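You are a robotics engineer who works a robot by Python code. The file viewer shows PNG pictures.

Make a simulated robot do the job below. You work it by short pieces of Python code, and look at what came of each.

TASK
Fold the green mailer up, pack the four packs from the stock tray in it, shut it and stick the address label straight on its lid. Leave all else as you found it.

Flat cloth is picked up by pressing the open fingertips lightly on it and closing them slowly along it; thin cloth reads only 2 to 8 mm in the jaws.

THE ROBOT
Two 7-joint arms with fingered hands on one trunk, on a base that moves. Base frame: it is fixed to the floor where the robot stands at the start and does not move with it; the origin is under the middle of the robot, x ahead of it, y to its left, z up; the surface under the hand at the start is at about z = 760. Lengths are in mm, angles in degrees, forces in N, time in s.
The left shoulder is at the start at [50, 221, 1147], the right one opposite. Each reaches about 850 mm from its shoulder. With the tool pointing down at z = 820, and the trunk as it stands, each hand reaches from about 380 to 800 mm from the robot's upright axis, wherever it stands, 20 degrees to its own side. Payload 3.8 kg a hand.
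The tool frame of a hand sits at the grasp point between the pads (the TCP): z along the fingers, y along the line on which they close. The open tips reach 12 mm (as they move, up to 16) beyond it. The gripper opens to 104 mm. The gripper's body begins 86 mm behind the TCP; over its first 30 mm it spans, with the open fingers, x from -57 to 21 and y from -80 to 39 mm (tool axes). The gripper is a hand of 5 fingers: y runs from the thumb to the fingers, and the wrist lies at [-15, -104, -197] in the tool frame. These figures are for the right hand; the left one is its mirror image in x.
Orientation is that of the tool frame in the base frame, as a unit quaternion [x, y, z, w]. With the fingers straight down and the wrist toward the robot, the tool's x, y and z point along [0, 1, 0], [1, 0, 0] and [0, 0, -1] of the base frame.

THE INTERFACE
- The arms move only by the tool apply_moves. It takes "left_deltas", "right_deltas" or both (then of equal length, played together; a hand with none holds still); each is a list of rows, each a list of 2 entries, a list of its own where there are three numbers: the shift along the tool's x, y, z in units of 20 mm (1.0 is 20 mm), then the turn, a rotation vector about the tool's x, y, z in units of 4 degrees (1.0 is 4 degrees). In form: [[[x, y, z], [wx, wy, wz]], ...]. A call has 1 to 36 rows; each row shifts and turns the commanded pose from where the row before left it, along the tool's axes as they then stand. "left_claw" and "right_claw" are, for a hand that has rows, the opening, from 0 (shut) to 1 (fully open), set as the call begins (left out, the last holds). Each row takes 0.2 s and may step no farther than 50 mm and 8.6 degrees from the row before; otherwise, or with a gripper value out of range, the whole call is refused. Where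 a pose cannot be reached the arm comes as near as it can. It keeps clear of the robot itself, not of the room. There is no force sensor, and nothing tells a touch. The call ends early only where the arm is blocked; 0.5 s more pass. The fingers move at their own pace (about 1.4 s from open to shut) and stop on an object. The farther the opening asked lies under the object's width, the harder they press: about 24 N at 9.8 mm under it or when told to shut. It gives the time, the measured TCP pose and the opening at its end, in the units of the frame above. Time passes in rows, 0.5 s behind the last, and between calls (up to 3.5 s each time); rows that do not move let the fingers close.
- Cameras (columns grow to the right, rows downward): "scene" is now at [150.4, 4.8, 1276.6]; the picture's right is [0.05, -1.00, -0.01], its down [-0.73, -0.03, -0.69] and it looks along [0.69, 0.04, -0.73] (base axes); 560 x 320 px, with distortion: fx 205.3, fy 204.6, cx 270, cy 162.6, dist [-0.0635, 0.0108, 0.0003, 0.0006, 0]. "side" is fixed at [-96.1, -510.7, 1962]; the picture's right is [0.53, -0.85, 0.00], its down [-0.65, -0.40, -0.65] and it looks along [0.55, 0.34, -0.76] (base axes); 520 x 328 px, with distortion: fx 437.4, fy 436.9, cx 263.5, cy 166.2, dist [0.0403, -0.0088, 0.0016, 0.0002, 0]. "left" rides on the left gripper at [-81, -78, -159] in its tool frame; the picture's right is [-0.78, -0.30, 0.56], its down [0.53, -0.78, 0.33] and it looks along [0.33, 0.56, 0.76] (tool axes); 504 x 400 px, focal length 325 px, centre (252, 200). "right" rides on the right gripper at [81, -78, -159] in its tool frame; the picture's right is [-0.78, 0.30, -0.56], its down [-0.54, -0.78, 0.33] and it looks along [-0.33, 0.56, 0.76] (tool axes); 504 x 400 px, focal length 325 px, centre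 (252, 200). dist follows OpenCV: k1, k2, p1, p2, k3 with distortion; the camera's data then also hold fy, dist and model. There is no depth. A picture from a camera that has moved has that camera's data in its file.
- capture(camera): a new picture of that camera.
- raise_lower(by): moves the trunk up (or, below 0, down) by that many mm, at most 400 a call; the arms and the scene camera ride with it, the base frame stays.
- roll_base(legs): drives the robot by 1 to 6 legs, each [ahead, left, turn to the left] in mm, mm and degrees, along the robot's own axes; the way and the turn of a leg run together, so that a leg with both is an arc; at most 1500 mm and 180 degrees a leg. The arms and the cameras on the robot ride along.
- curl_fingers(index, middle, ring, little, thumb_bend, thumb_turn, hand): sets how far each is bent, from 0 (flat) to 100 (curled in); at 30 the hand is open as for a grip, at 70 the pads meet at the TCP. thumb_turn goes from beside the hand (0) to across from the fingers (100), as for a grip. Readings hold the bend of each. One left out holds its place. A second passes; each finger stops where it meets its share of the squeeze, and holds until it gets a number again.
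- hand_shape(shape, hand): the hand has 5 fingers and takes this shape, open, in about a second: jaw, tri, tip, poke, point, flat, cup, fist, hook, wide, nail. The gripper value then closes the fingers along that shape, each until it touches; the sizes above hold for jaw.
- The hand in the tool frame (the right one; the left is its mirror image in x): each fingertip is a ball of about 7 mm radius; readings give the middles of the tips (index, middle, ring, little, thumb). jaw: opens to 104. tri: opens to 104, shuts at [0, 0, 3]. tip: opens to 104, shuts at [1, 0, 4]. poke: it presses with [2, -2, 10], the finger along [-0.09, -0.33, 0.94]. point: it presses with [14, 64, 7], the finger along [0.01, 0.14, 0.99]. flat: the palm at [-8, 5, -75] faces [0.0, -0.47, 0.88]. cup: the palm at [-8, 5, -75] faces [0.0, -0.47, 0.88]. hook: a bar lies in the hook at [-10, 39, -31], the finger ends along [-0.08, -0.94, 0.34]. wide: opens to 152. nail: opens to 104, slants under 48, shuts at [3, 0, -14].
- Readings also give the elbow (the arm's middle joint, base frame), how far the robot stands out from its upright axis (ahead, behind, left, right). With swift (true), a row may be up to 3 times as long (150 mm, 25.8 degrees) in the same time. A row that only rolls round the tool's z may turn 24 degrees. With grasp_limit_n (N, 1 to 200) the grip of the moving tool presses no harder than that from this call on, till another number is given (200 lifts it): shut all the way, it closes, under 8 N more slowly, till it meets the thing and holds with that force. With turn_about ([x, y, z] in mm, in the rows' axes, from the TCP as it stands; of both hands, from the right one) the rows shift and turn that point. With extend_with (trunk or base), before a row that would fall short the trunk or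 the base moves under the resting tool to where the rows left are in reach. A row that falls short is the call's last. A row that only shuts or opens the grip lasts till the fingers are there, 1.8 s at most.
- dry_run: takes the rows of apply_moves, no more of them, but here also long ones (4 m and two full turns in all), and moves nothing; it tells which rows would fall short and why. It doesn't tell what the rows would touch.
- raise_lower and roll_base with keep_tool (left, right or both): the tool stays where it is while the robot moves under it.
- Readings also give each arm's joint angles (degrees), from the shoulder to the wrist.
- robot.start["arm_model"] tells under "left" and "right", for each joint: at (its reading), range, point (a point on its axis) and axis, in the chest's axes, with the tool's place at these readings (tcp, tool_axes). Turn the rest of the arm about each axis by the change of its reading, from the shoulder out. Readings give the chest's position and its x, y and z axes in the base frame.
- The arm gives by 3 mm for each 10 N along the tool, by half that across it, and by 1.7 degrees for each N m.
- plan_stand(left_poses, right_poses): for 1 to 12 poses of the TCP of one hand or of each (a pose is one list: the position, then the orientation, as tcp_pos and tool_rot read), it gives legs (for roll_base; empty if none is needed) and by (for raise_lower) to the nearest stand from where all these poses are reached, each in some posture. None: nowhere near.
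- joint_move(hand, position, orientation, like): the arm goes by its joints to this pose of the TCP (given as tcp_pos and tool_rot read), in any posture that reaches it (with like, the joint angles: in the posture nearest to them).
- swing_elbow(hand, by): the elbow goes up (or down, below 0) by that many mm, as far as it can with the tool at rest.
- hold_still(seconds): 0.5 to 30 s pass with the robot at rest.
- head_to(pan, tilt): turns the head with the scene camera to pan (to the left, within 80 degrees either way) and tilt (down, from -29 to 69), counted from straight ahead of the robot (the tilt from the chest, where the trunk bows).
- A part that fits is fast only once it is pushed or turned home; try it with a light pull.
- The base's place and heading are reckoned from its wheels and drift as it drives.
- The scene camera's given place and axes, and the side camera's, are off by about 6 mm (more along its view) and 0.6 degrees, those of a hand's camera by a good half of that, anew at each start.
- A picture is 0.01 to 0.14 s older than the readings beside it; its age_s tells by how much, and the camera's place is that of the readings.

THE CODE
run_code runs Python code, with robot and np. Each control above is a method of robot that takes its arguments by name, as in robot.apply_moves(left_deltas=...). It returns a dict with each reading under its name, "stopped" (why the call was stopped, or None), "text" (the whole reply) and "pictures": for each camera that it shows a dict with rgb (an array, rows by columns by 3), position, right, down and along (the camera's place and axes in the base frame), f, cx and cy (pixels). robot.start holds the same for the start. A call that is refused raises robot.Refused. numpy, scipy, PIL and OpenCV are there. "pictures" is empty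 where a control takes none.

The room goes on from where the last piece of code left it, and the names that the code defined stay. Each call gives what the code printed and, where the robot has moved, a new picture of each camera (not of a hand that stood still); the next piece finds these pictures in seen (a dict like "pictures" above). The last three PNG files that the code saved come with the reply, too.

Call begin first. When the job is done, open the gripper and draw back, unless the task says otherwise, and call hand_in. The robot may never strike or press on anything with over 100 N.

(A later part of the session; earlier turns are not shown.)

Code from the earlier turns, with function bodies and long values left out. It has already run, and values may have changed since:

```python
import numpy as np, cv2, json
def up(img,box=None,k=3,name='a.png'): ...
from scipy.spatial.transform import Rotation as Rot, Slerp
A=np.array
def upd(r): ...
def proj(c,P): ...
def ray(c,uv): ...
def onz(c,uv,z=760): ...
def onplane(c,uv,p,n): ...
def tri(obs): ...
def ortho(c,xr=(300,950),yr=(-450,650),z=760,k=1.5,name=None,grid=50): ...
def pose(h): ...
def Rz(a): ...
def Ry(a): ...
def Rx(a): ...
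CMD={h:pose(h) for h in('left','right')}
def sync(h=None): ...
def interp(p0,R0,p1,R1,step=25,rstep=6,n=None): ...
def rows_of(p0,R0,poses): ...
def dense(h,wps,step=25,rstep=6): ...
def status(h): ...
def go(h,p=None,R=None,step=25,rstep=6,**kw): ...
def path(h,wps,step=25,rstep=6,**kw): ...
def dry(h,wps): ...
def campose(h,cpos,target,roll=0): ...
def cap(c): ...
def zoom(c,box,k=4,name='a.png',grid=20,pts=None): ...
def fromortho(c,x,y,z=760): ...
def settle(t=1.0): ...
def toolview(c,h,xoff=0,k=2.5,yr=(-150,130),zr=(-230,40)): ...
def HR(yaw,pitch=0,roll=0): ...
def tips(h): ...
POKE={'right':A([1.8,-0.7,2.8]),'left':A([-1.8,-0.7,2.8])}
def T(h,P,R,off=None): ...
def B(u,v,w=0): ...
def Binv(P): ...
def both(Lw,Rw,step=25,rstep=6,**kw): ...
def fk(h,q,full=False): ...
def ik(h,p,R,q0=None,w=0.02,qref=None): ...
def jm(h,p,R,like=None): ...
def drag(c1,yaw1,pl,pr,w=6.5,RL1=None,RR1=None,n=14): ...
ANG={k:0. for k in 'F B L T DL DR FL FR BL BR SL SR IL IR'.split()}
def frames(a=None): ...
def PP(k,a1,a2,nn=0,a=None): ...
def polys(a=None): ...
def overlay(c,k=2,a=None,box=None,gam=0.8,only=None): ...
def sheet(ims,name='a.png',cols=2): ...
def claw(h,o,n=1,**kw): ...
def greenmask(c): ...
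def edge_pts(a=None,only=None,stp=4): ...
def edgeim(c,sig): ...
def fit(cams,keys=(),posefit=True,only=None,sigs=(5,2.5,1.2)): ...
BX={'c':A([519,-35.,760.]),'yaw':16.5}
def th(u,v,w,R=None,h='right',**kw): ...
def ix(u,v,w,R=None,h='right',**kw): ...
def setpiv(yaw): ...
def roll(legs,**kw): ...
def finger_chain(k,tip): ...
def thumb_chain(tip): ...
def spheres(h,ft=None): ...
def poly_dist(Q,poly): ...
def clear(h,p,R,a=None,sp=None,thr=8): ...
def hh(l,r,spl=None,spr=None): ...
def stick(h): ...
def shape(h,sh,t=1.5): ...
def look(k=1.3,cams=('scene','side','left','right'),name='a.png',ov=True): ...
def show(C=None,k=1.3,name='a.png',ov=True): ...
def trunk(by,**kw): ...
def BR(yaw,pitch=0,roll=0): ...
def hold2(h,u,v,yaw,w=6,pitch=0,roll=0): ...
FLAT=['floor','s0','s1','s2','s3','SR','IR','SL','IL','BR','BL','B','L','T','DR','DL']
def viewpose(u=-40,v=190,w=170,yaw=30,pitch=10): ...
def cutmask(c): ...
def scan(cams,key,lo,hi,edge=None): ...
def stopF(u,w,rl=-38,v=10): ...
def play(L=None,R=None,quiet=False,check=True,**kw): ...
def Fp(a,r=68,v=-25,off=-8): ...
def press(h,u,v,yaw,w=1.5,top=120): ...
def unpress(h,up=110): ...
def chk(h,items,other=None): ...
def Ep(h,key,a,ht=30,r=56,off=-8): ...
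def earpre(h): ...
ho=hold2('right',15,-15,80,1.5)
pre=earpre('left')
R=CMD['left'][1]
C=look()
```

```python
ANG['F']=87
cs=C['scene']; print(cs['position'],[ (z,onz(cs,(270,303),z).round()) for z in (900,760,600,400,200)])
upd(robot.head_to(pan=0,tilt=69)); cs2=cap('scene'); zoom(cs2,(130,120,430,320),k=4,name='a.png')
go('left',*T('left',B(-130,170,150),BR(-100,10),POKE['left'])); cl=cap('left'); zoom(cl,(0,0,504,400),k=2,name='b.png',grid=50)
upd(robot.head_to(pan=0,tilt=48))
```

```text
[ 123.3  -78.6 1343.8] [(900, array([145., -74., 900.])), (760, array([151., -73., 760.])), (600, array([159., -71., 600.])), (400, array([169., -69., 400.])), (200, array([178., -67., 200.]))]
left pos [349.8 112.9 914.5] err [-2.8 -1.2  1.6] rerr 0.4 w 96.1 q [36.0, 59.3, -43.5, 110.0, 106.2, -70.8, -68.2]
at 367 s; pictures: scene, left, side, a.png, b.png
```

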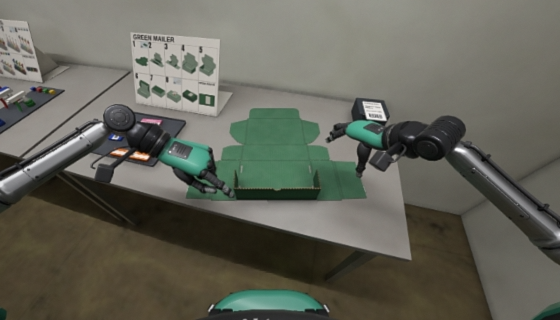

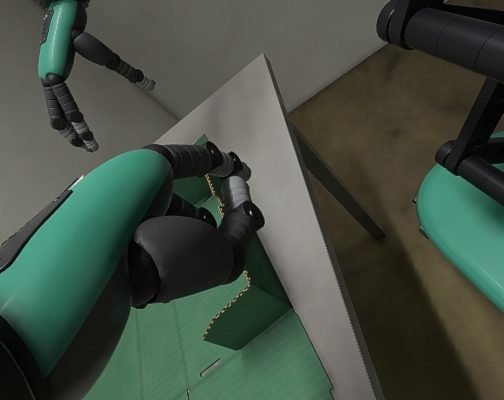

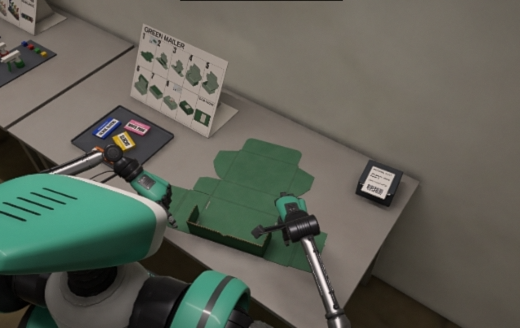

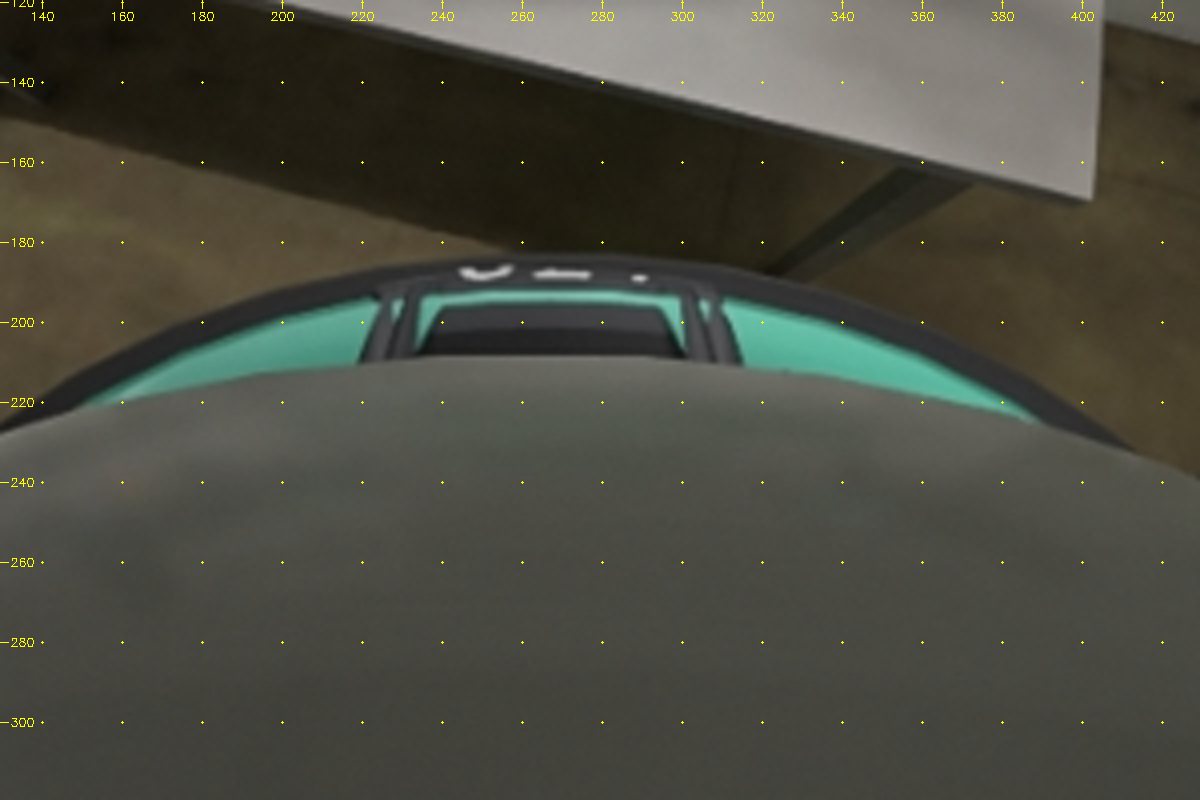

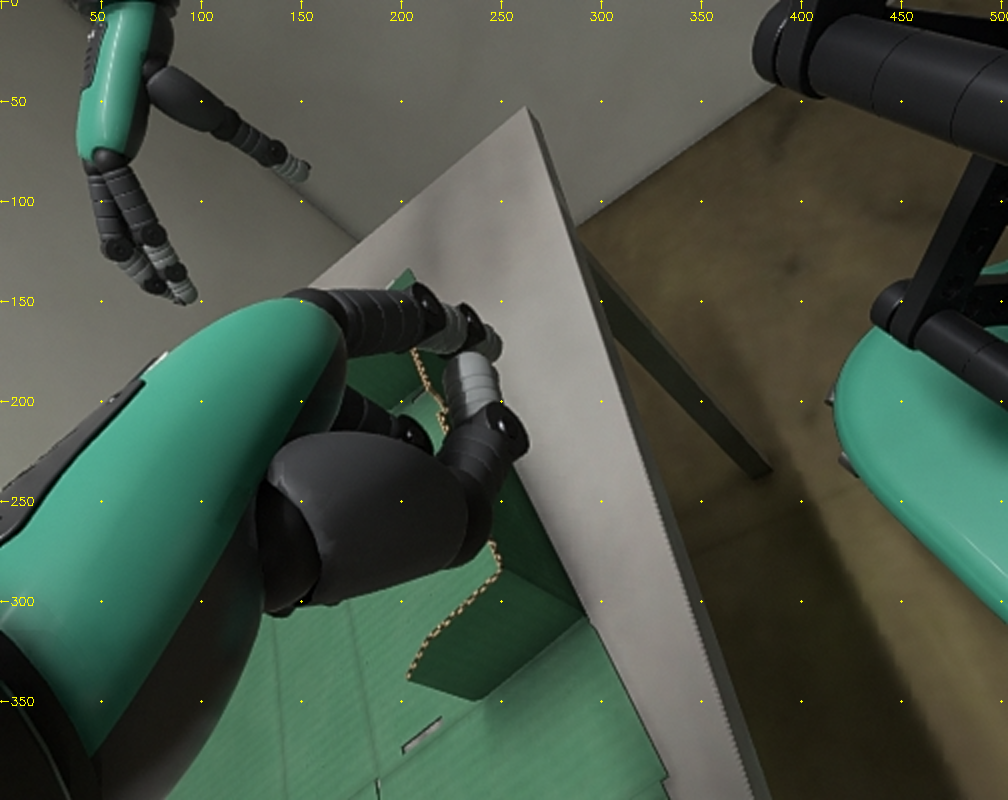

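```python
viewpose(u=-30,v=200,w=170)
shape('left','jaw',1); claw('left',0.5); settle(0.5)
def pinchF(h,v,ht=48,pitch=0,dw=0): return (PP('F',v,ht,0)+A([0,0,dw]),BR(0,pitch))
chk('left',[('up',pinchF('left',-5,dw=90),None),('g',pinchF('left',-5),None)])
path('left',[pinchF('left',-5,dw=90),pinchF('left',-5)])
r=claw('left',0,grasp_limit_n=15); r=settle(0.5); print(r['left_width'],r['left_fingertips'])
C=look()
```

```text
left pos [443.  166.2 936.5] err [-0.8  1.4  3.6] rerr 0.2 w 96.1 q [31.8, 65.0, -41.3, 122.6, 49.4, -48.5, 22.5]
right pos [ 520.4 -230.7  933.4] err [-1.7 -0.2  0.5] rerr 0.4 w 101.7 q [10.8, 58.1, -14.7, 120.5, 55.8, -53.8, 4.5]
left jaw [[-6.4, 59.1, 3.3], [11.5, 59.5, 3.9], [27.6, 60.1, 0.7], [43.3, 56.6, -18.7], [-0.1, -59.8, 0.7]]
up {} (48, 'cam', 'cam')  [ 40  17 -62 114   7 -98  64] 
g {} (94, 'cam', 'cam') {} [ 35  18 -67 104   1 -85  69] 
left pos [430.  -48.6 809.4] err [-0.9 -0.3  0.5] rerr 0.1 w 52.0 q [33.9, 18.0, -66.8, 104.6, 0.4, -85.4, 67.8]
0.0 [[-5.0, 3.1, 3.7], [11.2, 3.8, 3.9], [26.6, 2.6, -0.4], [42.8, 2.4, -11.4], [-0.3, -8.9, 2.5]]
at 380 s; pictures: scene, right, left, side, a.png
```

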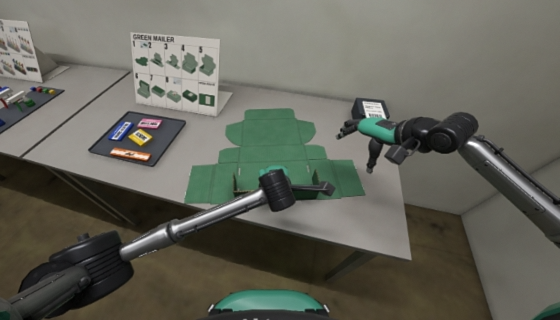

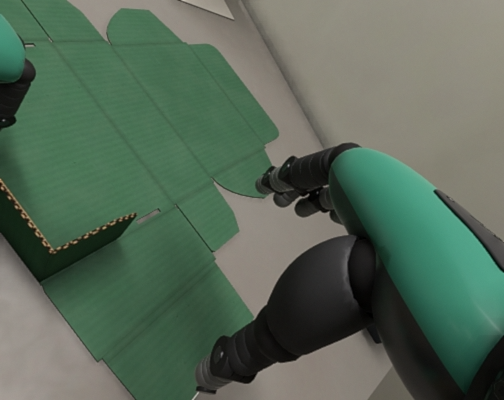

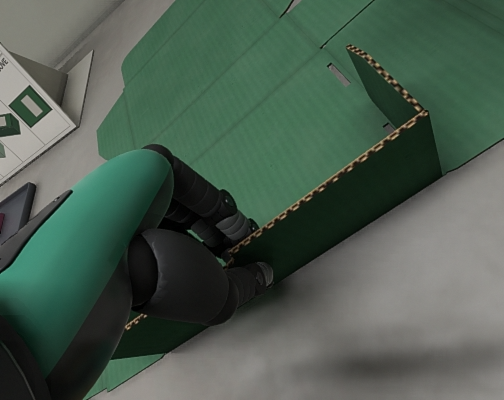

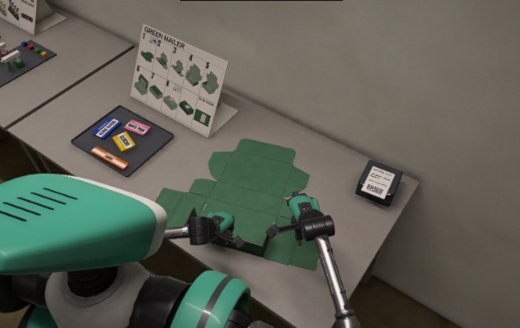

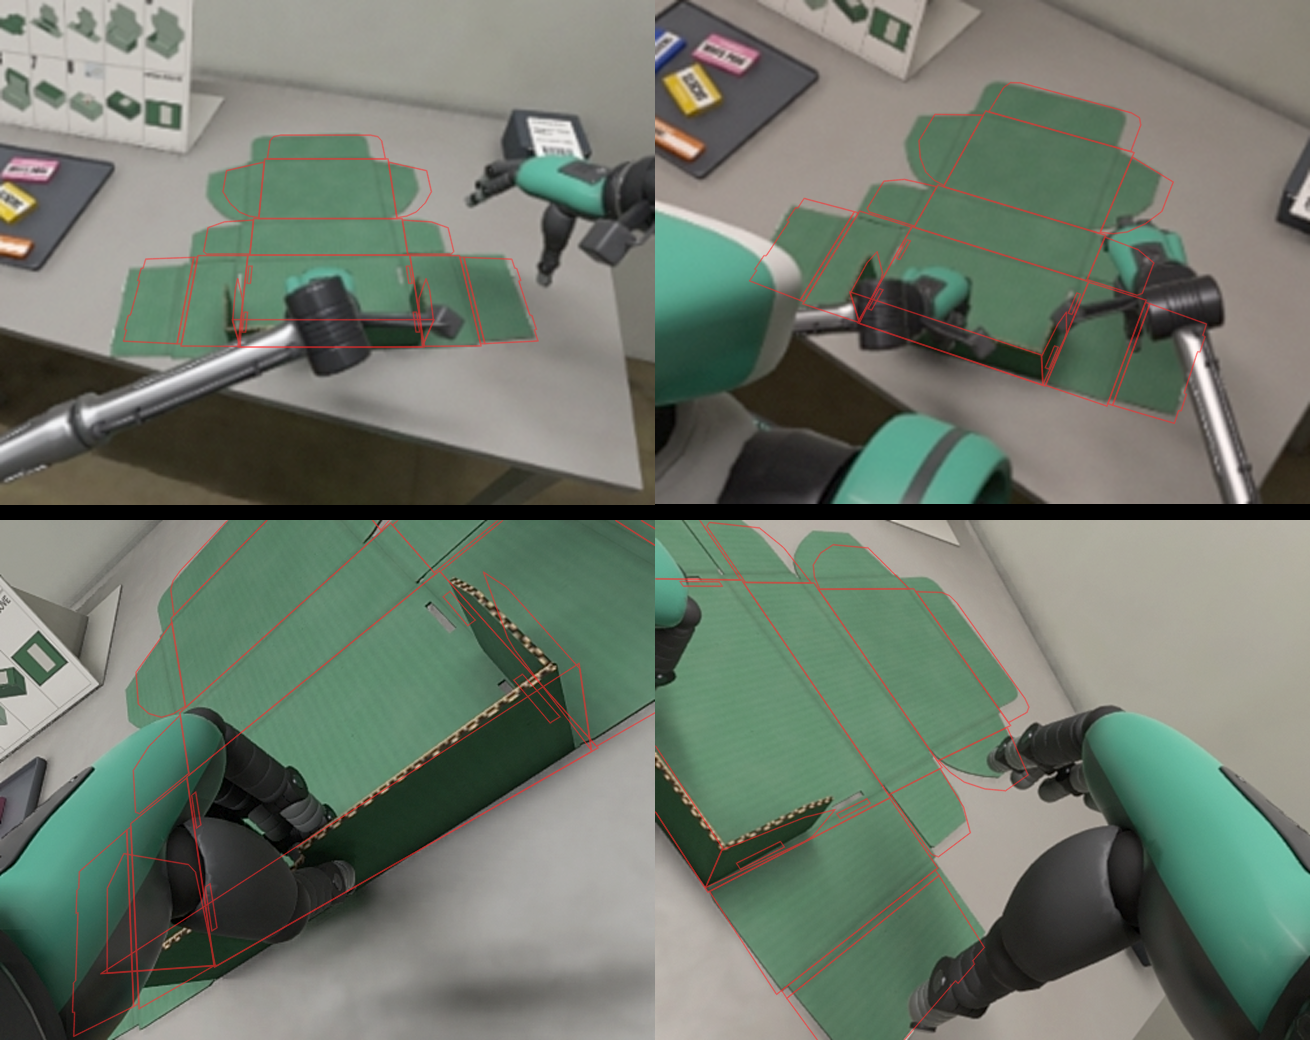

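```python
go('right',CMD['right'][0]+A([0,-60,10]),quiet=True)
p,R=CMD['left']
R1=Rz(-29)*R
path('left',[(p+A([0,0,6]),R)],step=3,quiet=True)
path('left',[(A([400,-13,p[2]+6]),R1),(A([400,-13,p[2]]),R1)],step=5,rstep=2)
BX['yaw']=-15; BX['c']=A([483,-30,760.])
C=look(); fit([C['left'],C['right'],C['side']],[],only=FLAT); show()
```

```text
left pos [398.7 -14.4 810.8] err [-1.3 -1.4  1.9] rerr 0.3 w 0.0 q [35.4, 36.4, -67.7, 115.6, 17.5, -65.1, 44.5]
fit [478.3 -16.2 760. ] -6.06 {}
at 385 s; pictures: scene, right, left, side, a.png
```

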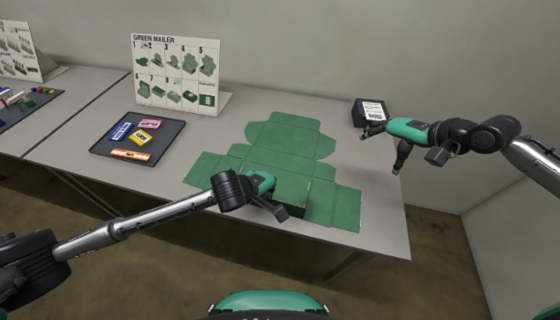

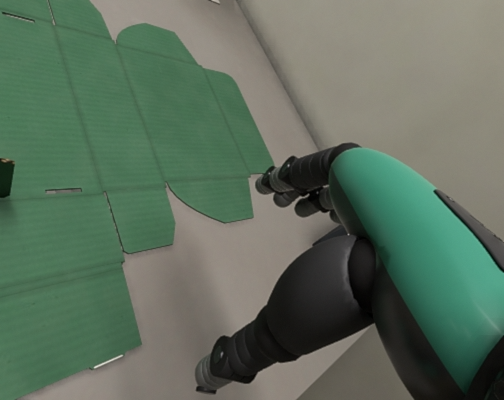

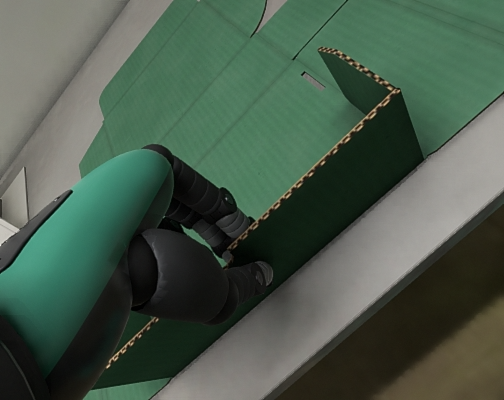

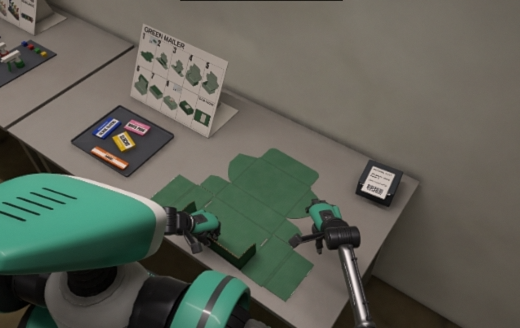

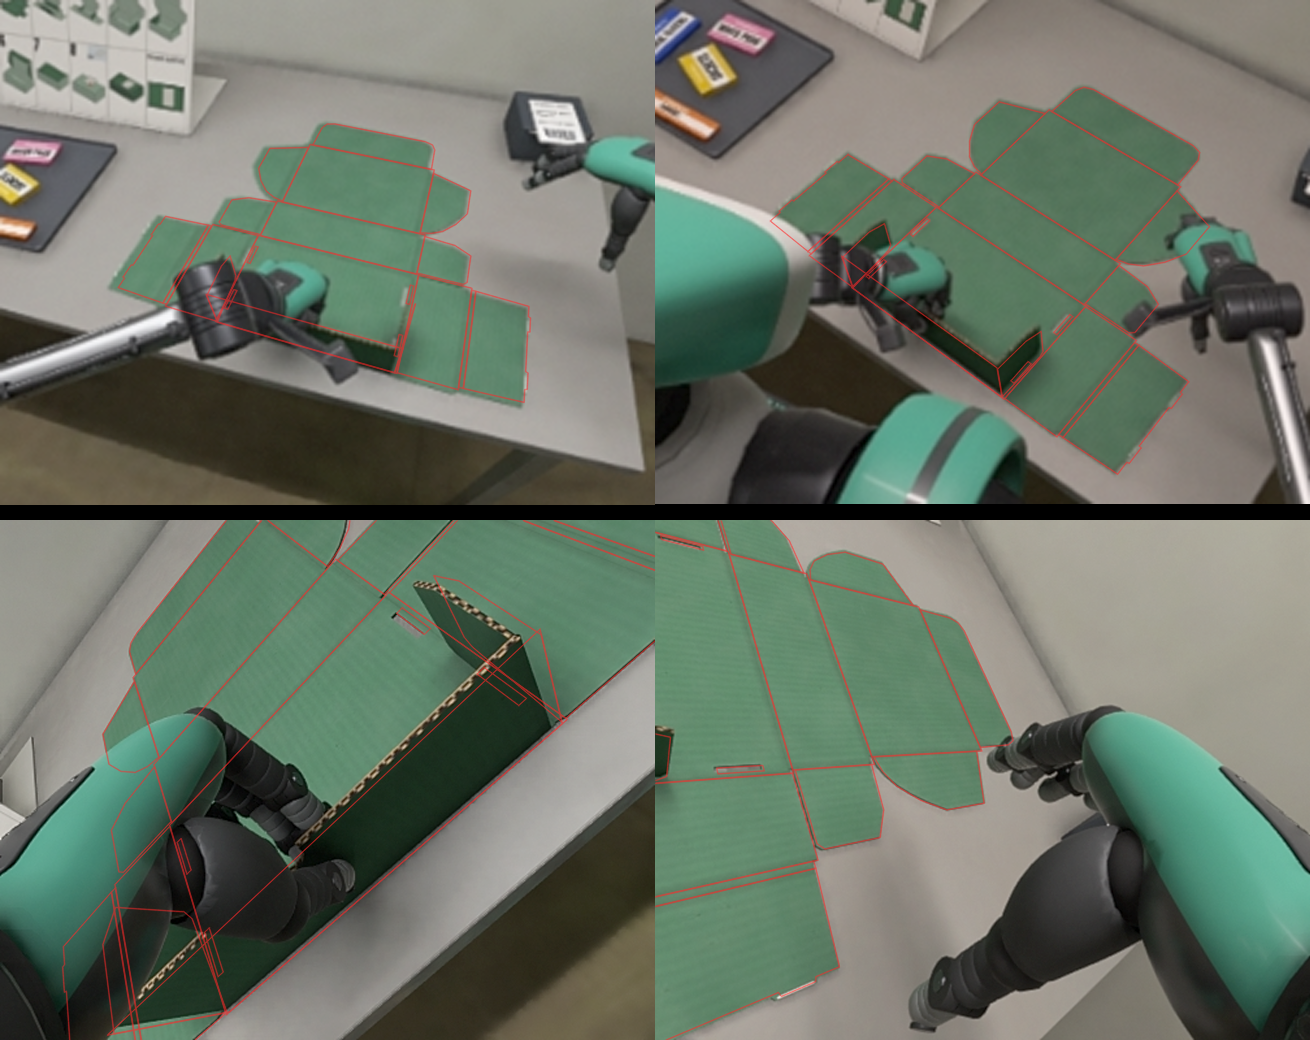

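```python
p,R=CMD['left']
path('left',[(p+A([0,0,3]),Rz(-12)*R)],step=5,rstep=1.5)
path('left',[(p,Rz(-6)*R)],step=5,rstep=1.5)
r=claw('left',0.45); settle(0.5)
go('left',CMD['left'][0]+A([0,0,70]),quiet=True)
both([(A([440,150,900.]),HR(-30,5))],[(A([500,-270,930.]),HR(35,10))])
roll([[85,0,0]])
both([(A([470,150,900.]),HR(-30,5))],[(A([540,-270,930.]),HR(35,10))])
shape('right','flat',2)
BX['yaw']=-16; BX['c']=A([477,-30,760.])
C=look(); fit([C['left'],C['right']],[],only=FLAT); scan([C['left'],C['right']],'F',60,150); show()
```

```text
left pos [398.9 -13.8 813.2] err [-1.1 -0.8  1.3] rerr 0.1 w 0.0 q [38.8, 39.2, -69.0, 114.6, 27.6, -57.9, 31.5]
left pos [398.7 -13.4 810.6] err [-1.3 -0.4  1.7] rerr 0.3 w 0.0 q [36.7, 38.1, -68.0, 115.0, 22.6, -60.7, 37.5]
left pos [440.2 148.9 902.6] err [ 0.2 -1.1  2.6] rerr 0.1 w 45.1 q [42.9, 63.4, -55.0, 116.0, 61.3, -46.3, 7.0]
right pos [ 498.9 -269.5  930.5] err [-1.1  0.5  0.5] rerr 0.3 w 101.7 q [-7.1, 64.5, -0.6, 126.8, 53.2, -49.1, 12.5]
None [97.0, -82.9, 11.0] [532.0, 340.0, 547.0, 564.0]
left pos [470.2 149.3 899.8] err [ 0.2 -0.7 -0.2] rerr 0.3 w 45.1 q [37.3, 70.0, -54.7, 126.9, 54.1, -44.0, 15.9]
right pos [ 544.1 -269.7  930. ] err [4.1 0.3 0. ] rerr 0.3 w 101.7 q [-27.0, 62.1, 16.5, 133.6, 53.6, -47.7, 9.9]
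right flat [[11.2, 92.7, -19.9], [-11.2, 106.0, -19.8], [-33.3, 97.8, -23.9], [-54.4, 72.7, -33.2], [39.9, 56.4, -45.9]]
fit [478.4 -26.5 760. ] -15.8 {}
F [(89.5, 2.1), (60.0, 0.0)]
at 399 s; pictures: scene, right, left, side, a.png
```

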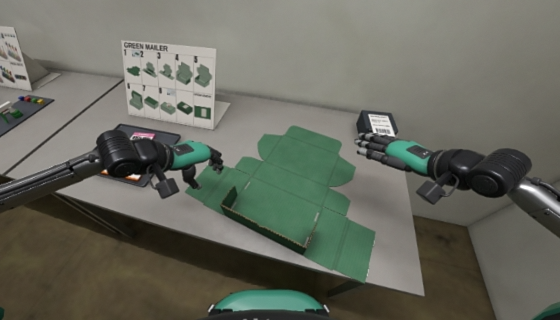

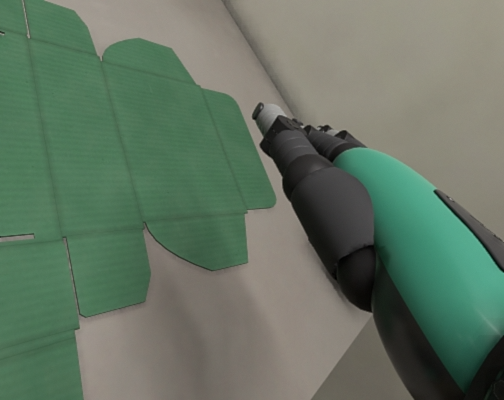

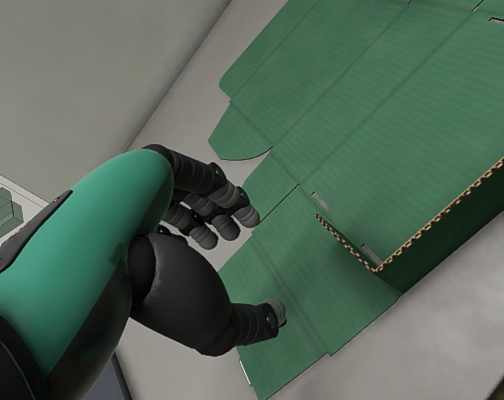

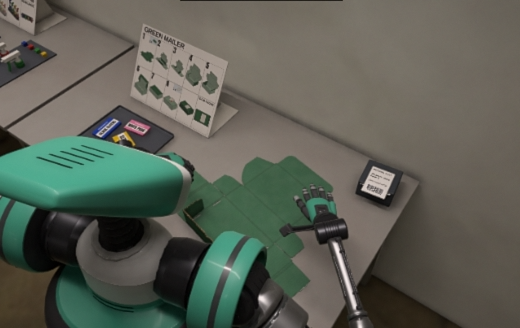

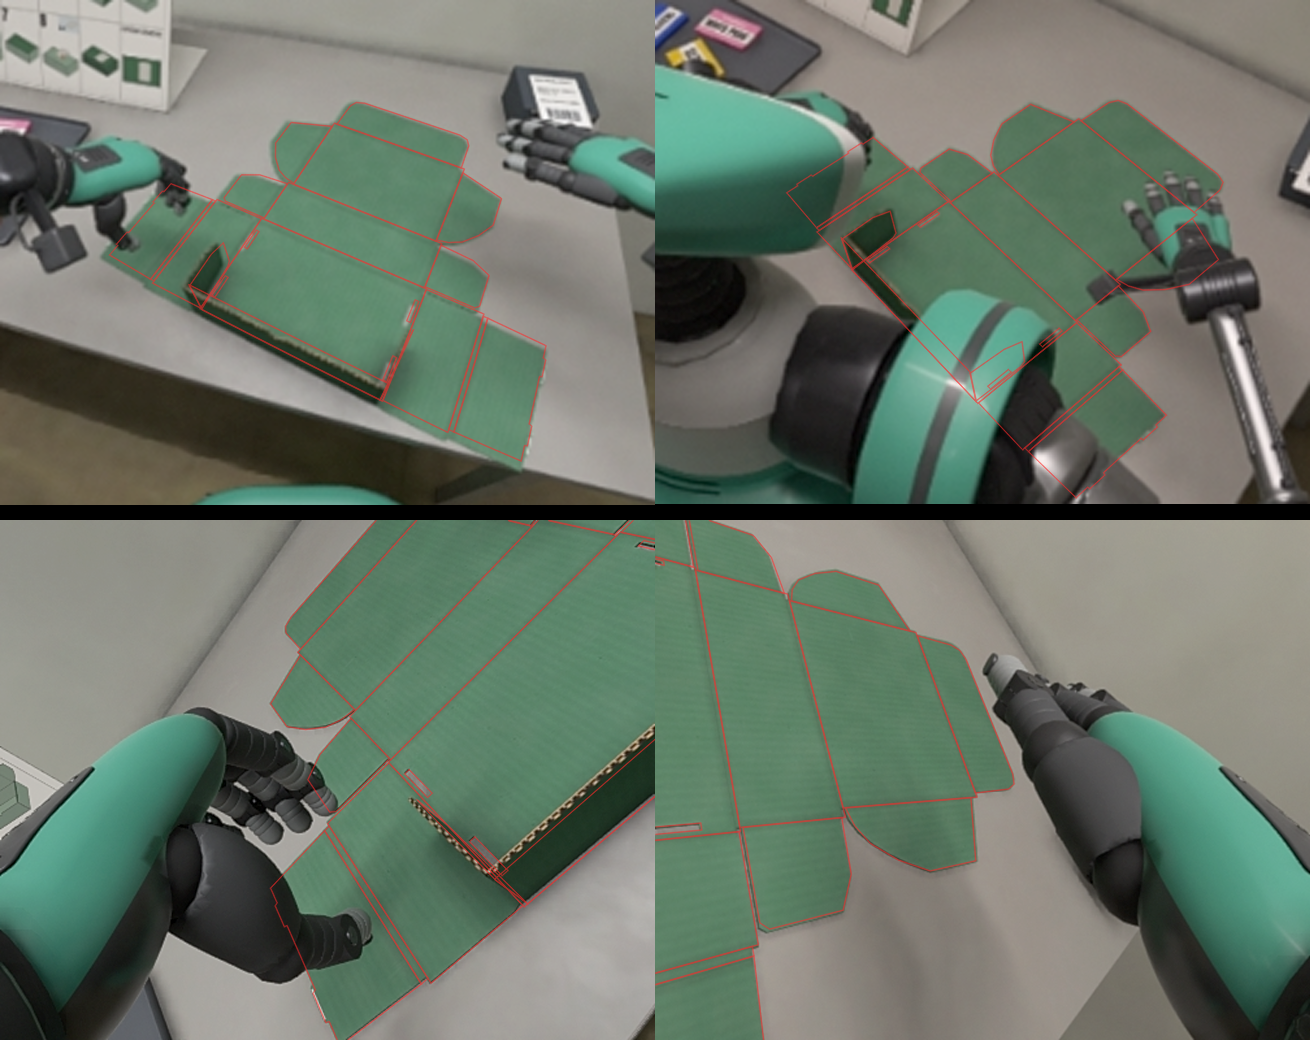

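```python
ANG['F']=88
def tilted(w,lift):
    t=np.degrees(np.arcsin(lift/464.)); ax=Rz(BX['yaw']).apply([0,1,0]); Q=Rot.from_rotvec(ax*np.radians(t)); o=B(384,0,0)
    return Q,o
def lifted(w,lift,follow=0.5):
    Q,o=tilted(w,lift); return (o+Q.apply(w[0]-o),Rot.from_rotvec(Q.as_rotvec()*follow)*w[1])
def unt(w,lift):
    Q,o=tilted(w,lift); return (o+Q.inv().apply(w[0]-o),Q.inv()*w[1])
g=pinchF('left',-5)
for lift in (0,60,110,130): q,e=ik('left',*lifted(g,lift)); print(lift,q.round(),round(e))
spr=spheres('right')
for hd,pt in((70,15),(80,15),(70,20),(80,20)):
  for v in(-215,-150):
    w=T('right',B(215,v,12),BR(hd,pt)); q,e=ik('right',*w)
    c1=clear('right',*unt(w,120),None,spr,15); c1.pop('table',None)
    print(hd,pt,v,c1,clear('right',*w,None,spr,15).get('table'),hh(lifted(g,120),w),q.round(),round(e))
```

```text
0 [ 21.  40. -67. 129.   4. -71.  49.] 0
60 [ 34.  38. -67. 133.  17. -83.  50.] 0
110 [ 45.  35. -66. 133.  30. -91.  52.] 0
130 [ 50.  33. -66. 131.  36. -93.  53.] 0
70 15 -215 {} ('index3', 5.0) (318, 'index2', 'thumb3') [ -5.  34.  10.  80.  88. -58. -79.] 0
70 15 -150 {'DR': ('ring2', 0.3)} ('index3', 5.0) (276, 'index2', 'thumb3') [ -1.  33.   2.  82.  83. -51. -71.] 0
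80 15 -215 {} ('index3', 5.0) (326, 'index2', 'thumb3') [  6.  34.   9.  68.  88. -69. -89.] 0
80 15 -150 {'DR': ('little3', -5.0)} ('index3', 5.0) (284, 'index2', 'thumb3') [  8.  31.   2.  72.  84. -64. -82.] 0
70 20 -215 {} ('index3', 5.0) (320, 'index2', 'thumb3') [ -3.  30.  14.  75.  90. -60. -86.] 0
70 20 -150 {'DR': ('ring2', 2.7)} ('index3', 5.0) (279, 'index2', 'thumb3') [ -0.  28.   6.  79.  86. -54. -80.] 0
80 20 -215 {} ('index3', 5.0) (329, 'index2', 'thumb3') [  8.  31.  12.  63.  89. -72. -95.] 0
80 20 -150 {'DR': ('little2', -5.8)} ('index3', 5.0) (286, 'index2', 'thumb3') [  9.  28.   6.  67.  87. -66. -89.] 0
at 399 s; pictures: none, as the robot has not moved
```

```python
RRf=BR(66,21)
path('left',[pinchF('left',-5,dw=80),pinchF('left',-5)],quiet=True)
claw('left',0,grasp_limit_n=20); settle(0.5)
path('right',[T('right',B(200,-235,90),RRf),T('right',B(195,-225,14),RRf)])
path('left',[lifted(g,l,0.7) for l in range(10,121,10)],step=10)
C=look(ov=False)
```

```text
right pos [ 564.1 -362.8  720.3] err [ 1.6  1.5 -1.9] rerr 0.4 w 0.2 q [-13.4, 41.0, 4.2, 81.8, 108.3, -44.5, -87.1]
left pos [427.5 -16.5 927.9] err [2.1 0.2 0. ] rerr 0.3 w 0.2 q [42.1, 29.4, -59.7, 129.5, 32.6, -97.2, 46.8]
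at 412 s; pictures: scene, right, left, side, a.png
```

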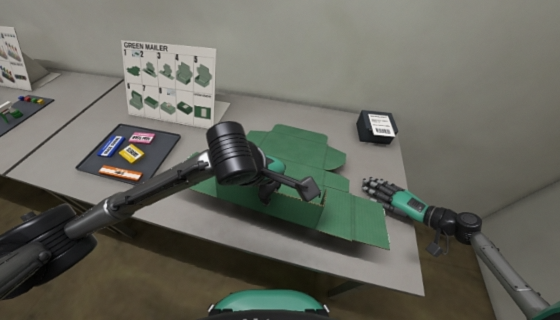

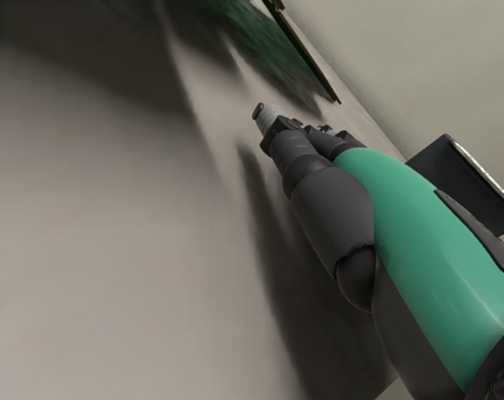

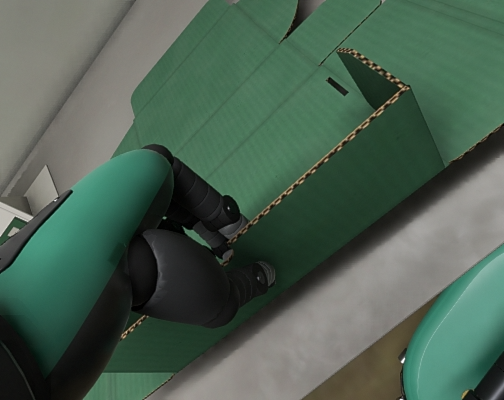

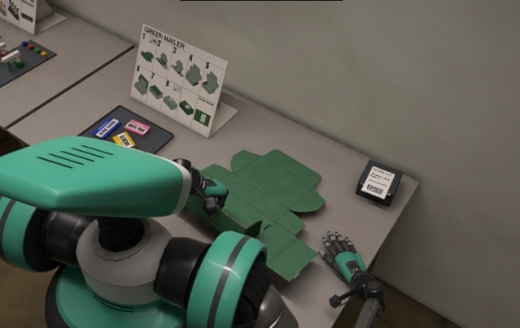

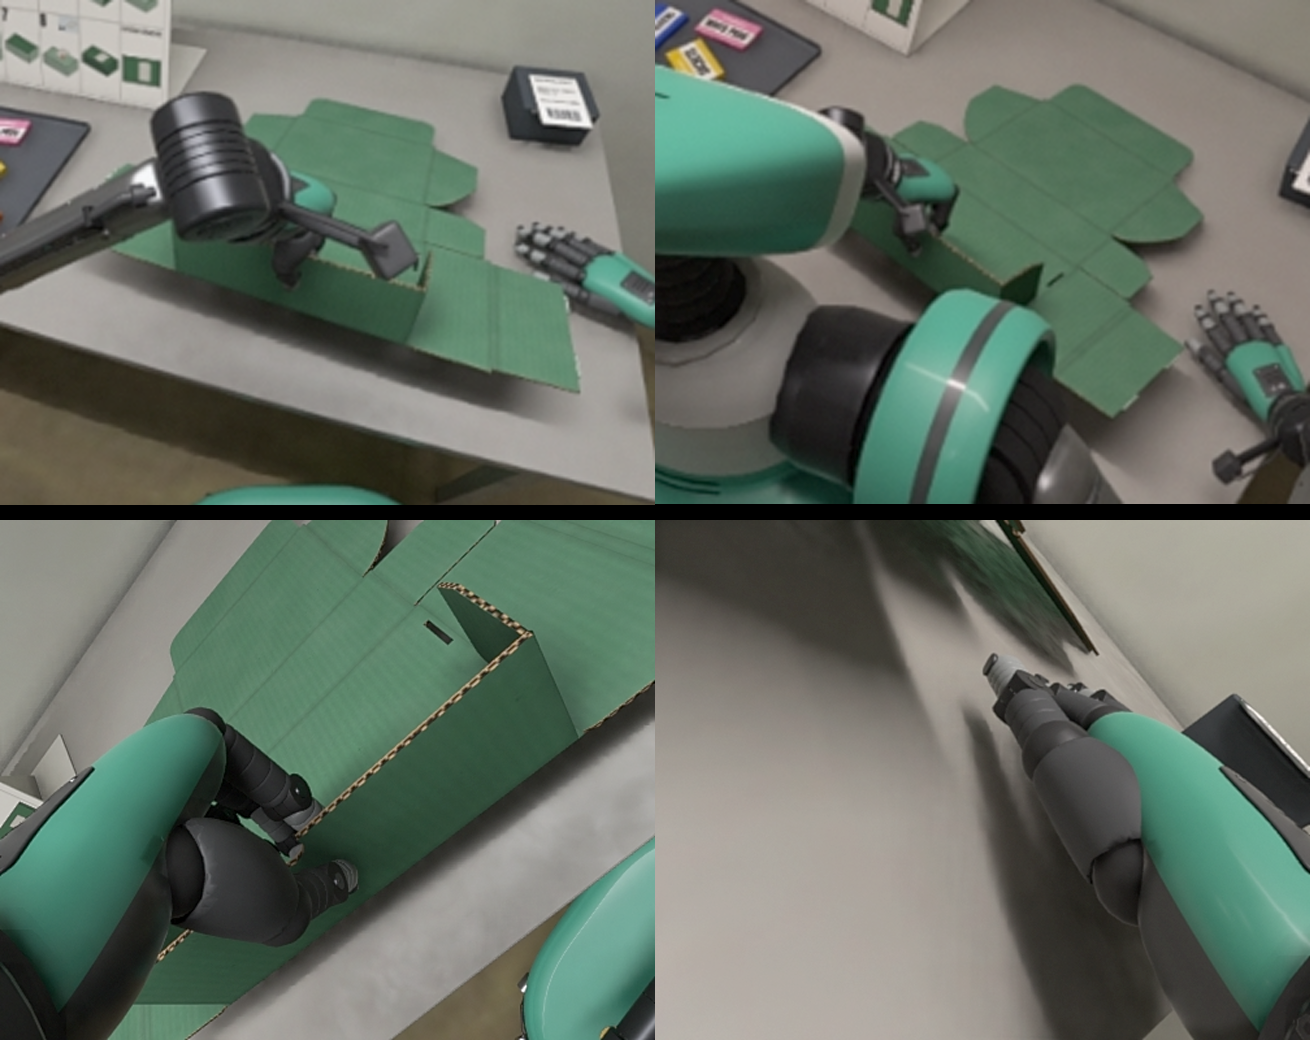

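```python
for hd in (66,74,78):
    w=T('right',B(208,-146,12),BR(hd,21)); print(hd)
    for l in (120,90,60,30):
        c1=clear('right',*unt(w,l),None,spr,20); c1.pop('table',None); print('  ',l,c1)
```

```text
66
   120 {'DR': ('little2', 3.0), 'IR': ('cam', 1.9)}
   90 {'BR': ('thumb3', 15.3), 'DR': ('ring2', -4.4), 'IR': ('cam', 8.1)}
   60 {'BR': ('thumb3', 4.4), 'DR': ('index2', -8.1)}
   30 {'BR': ('thumb3', 5.3), 'DR': ('index3', -7.6)}
74
   120 {'DR': ('little2', -4.5)}
   90 {'BR': ('thumb3', 18.2), 'DR': ('ring2', -6.6)}
   60 {'BR': ('thumb3', 9.7), 'L': ('middle3', 17.5), 'DR': ('index2', -7.8)}
   30 {'BR': ('thumb3', 10.7), 'L': ('middle3', 17.9), 'DR': ('index3', -7.6)}
78
   120 {'DR': ('little2', -8.0)}
   90 {'L': ('middle3', 19.3), 'DR': ('little3', -7.5)}
   60 {'BR': ('thumb3', 12.8), 'L': ('middle3', 15.8), 'DR': ('middle2', -7.6)}
   30 {'BR': ('thumb3', 13.9), 'L': ('middle3', 16.2), 'DR': ('index3', -7.6)}
at 412 s; pictures: none, as the robot has not moved
```

```python
go('left',*lifted(g,135,0.7),step=8,quiet=True)
RRf=BR(72,21)
path('right',[T('right',B(200,-215,14),RRf),T('right',B(208,-142,14),RRf)],step=8)
C=look(ov=False,name='a.png')
both([lifted(g,l,0.7) for l in (100,60,20,0)],[T('right',B(208,-142,w),RRf) for w in (18,22,25,25)],step=8)
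C=look(ov=True,name='b.png')
```

```text
right pos [ 607.3 -291.8  720.9] err [ 2.3  0.2 -1.3] rerr 0.3 w 0.2 q [1.4, 38.8, -7.9, 76.8, 102.1, -45.1, -82.9]
left pos [399.6  -8.4 809. ] err [1.7 0.5 0. ] rerr 0.2 w 0.2 q [26.4, 40.8, -70.8, 128.3, 5.6, -71.0, 52.3]
right pos [ 606.  -291.   731.4] err [ 1.   1.  -1.8] rerr 0.3 w 0.2 q [0.3, 40.1, -7.6, 79.6, 101.5, -44.6, -80.5]
at 421 s; pictures: scene, right, left, side, a.png, b.png
```

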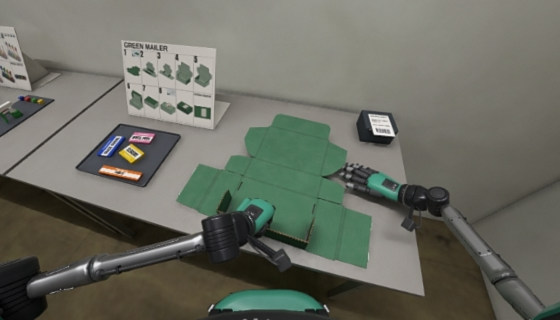

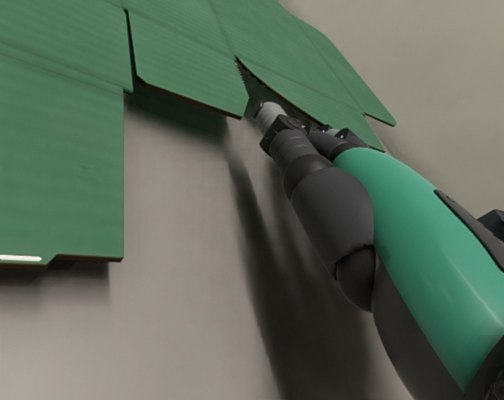

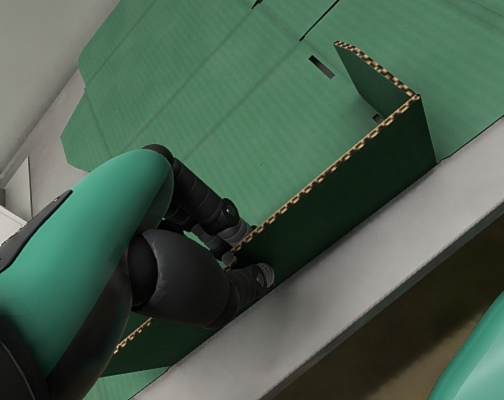

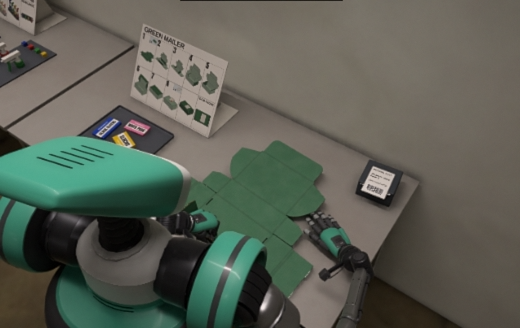

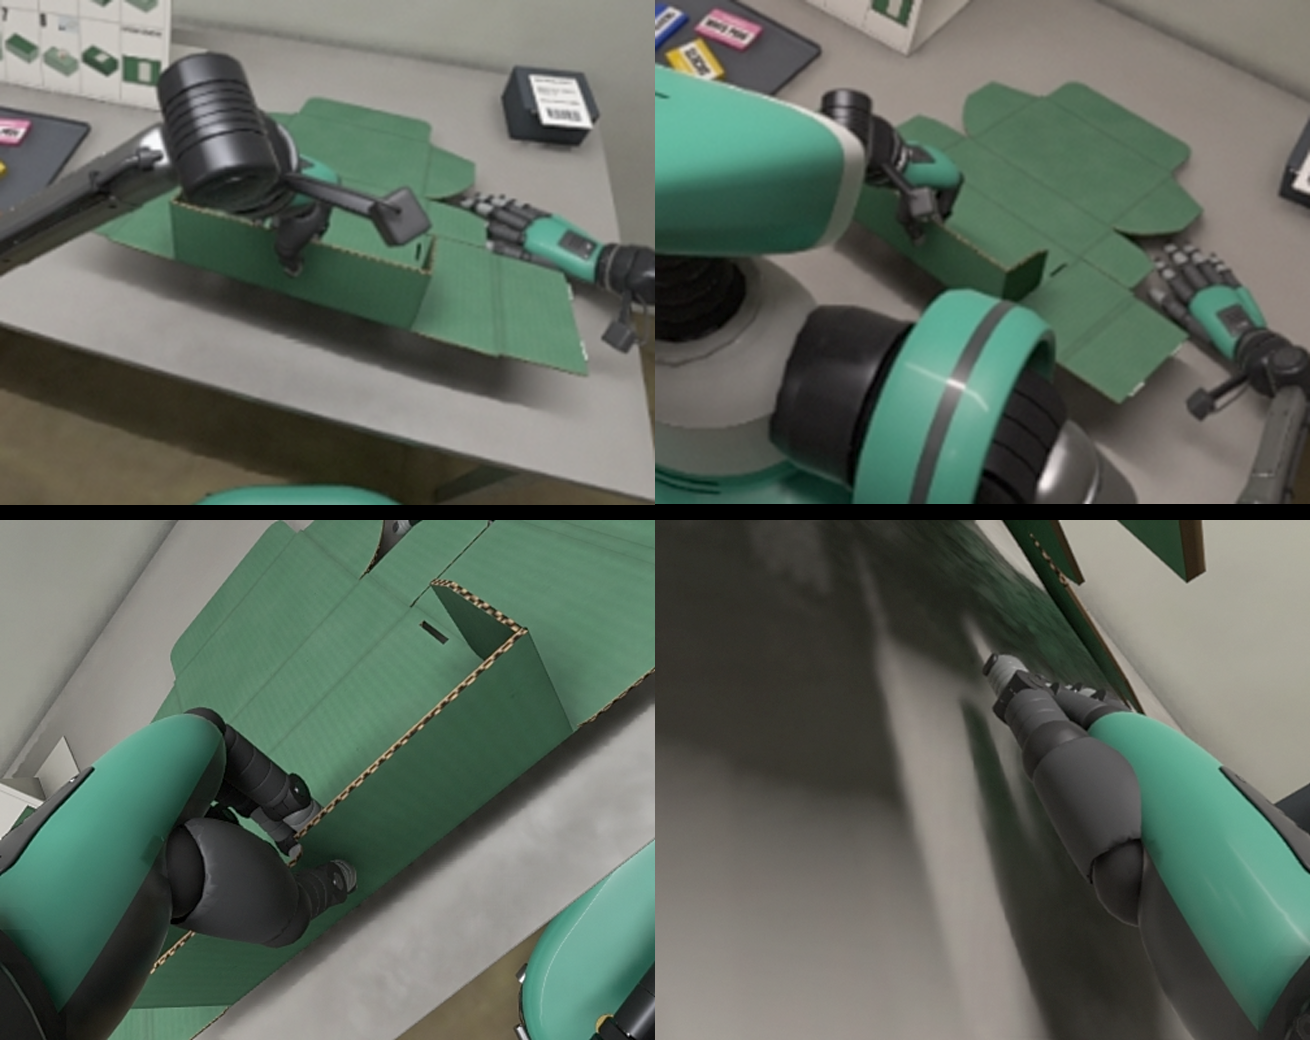

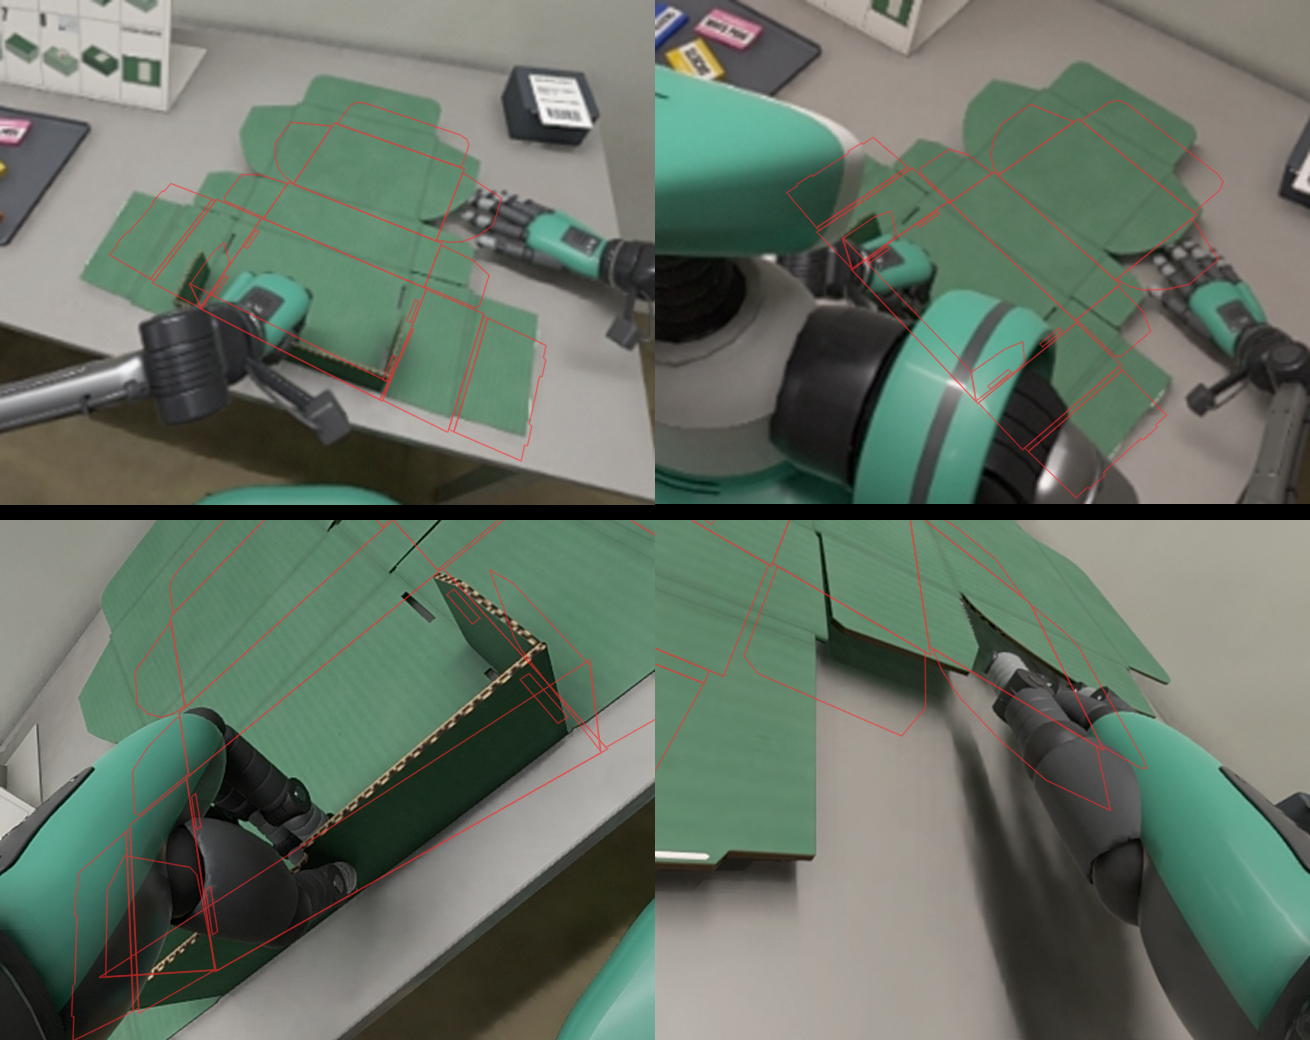

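```python
both([lifted(g,l,0.7) for l in (40,90,140)],[T('right',B(208,-142,w),RRf) for w in (22,16,14)],step=8,quiet=True)
RRf=BR(80,22)
path('right',[T('right',B(214,-135,14),RRf),T('right',B(222,-97,14),RRf)],step=6)
both([lifted(g,l,0.7) for l in (100,60,20,0)],[T('right',B(222,-97,w),RRf) for w in (17,20,22,22)],step=8)
C=look(ov=False)
```

```text
right pos [ 643.2 -255.6  719.1] err [ 1.7  0.2 -1.7] rerr 0.4 w 0.2 q [16.2, 33.2, -13.3, 62.6, 100.6, -54.2, -89.8]
left pos [400.2  -7.6 808.8] err [ 2.3  1.3 -0.2] rerr 0.4 w 0.2 q [26.2, 40.9, -70.7, 128.5, 5.6, -70.8, 52.6]
right pos [ 644.  -255.9  726.2] err [ 2.5 -0.1 -2.6] rerr 0.4 w 0.2 q [15.7, 34.0, -13.1, 64.5, 100.3, -54.0, -88.2]
at 432 s; pictures: scene, right, side, a.png
```

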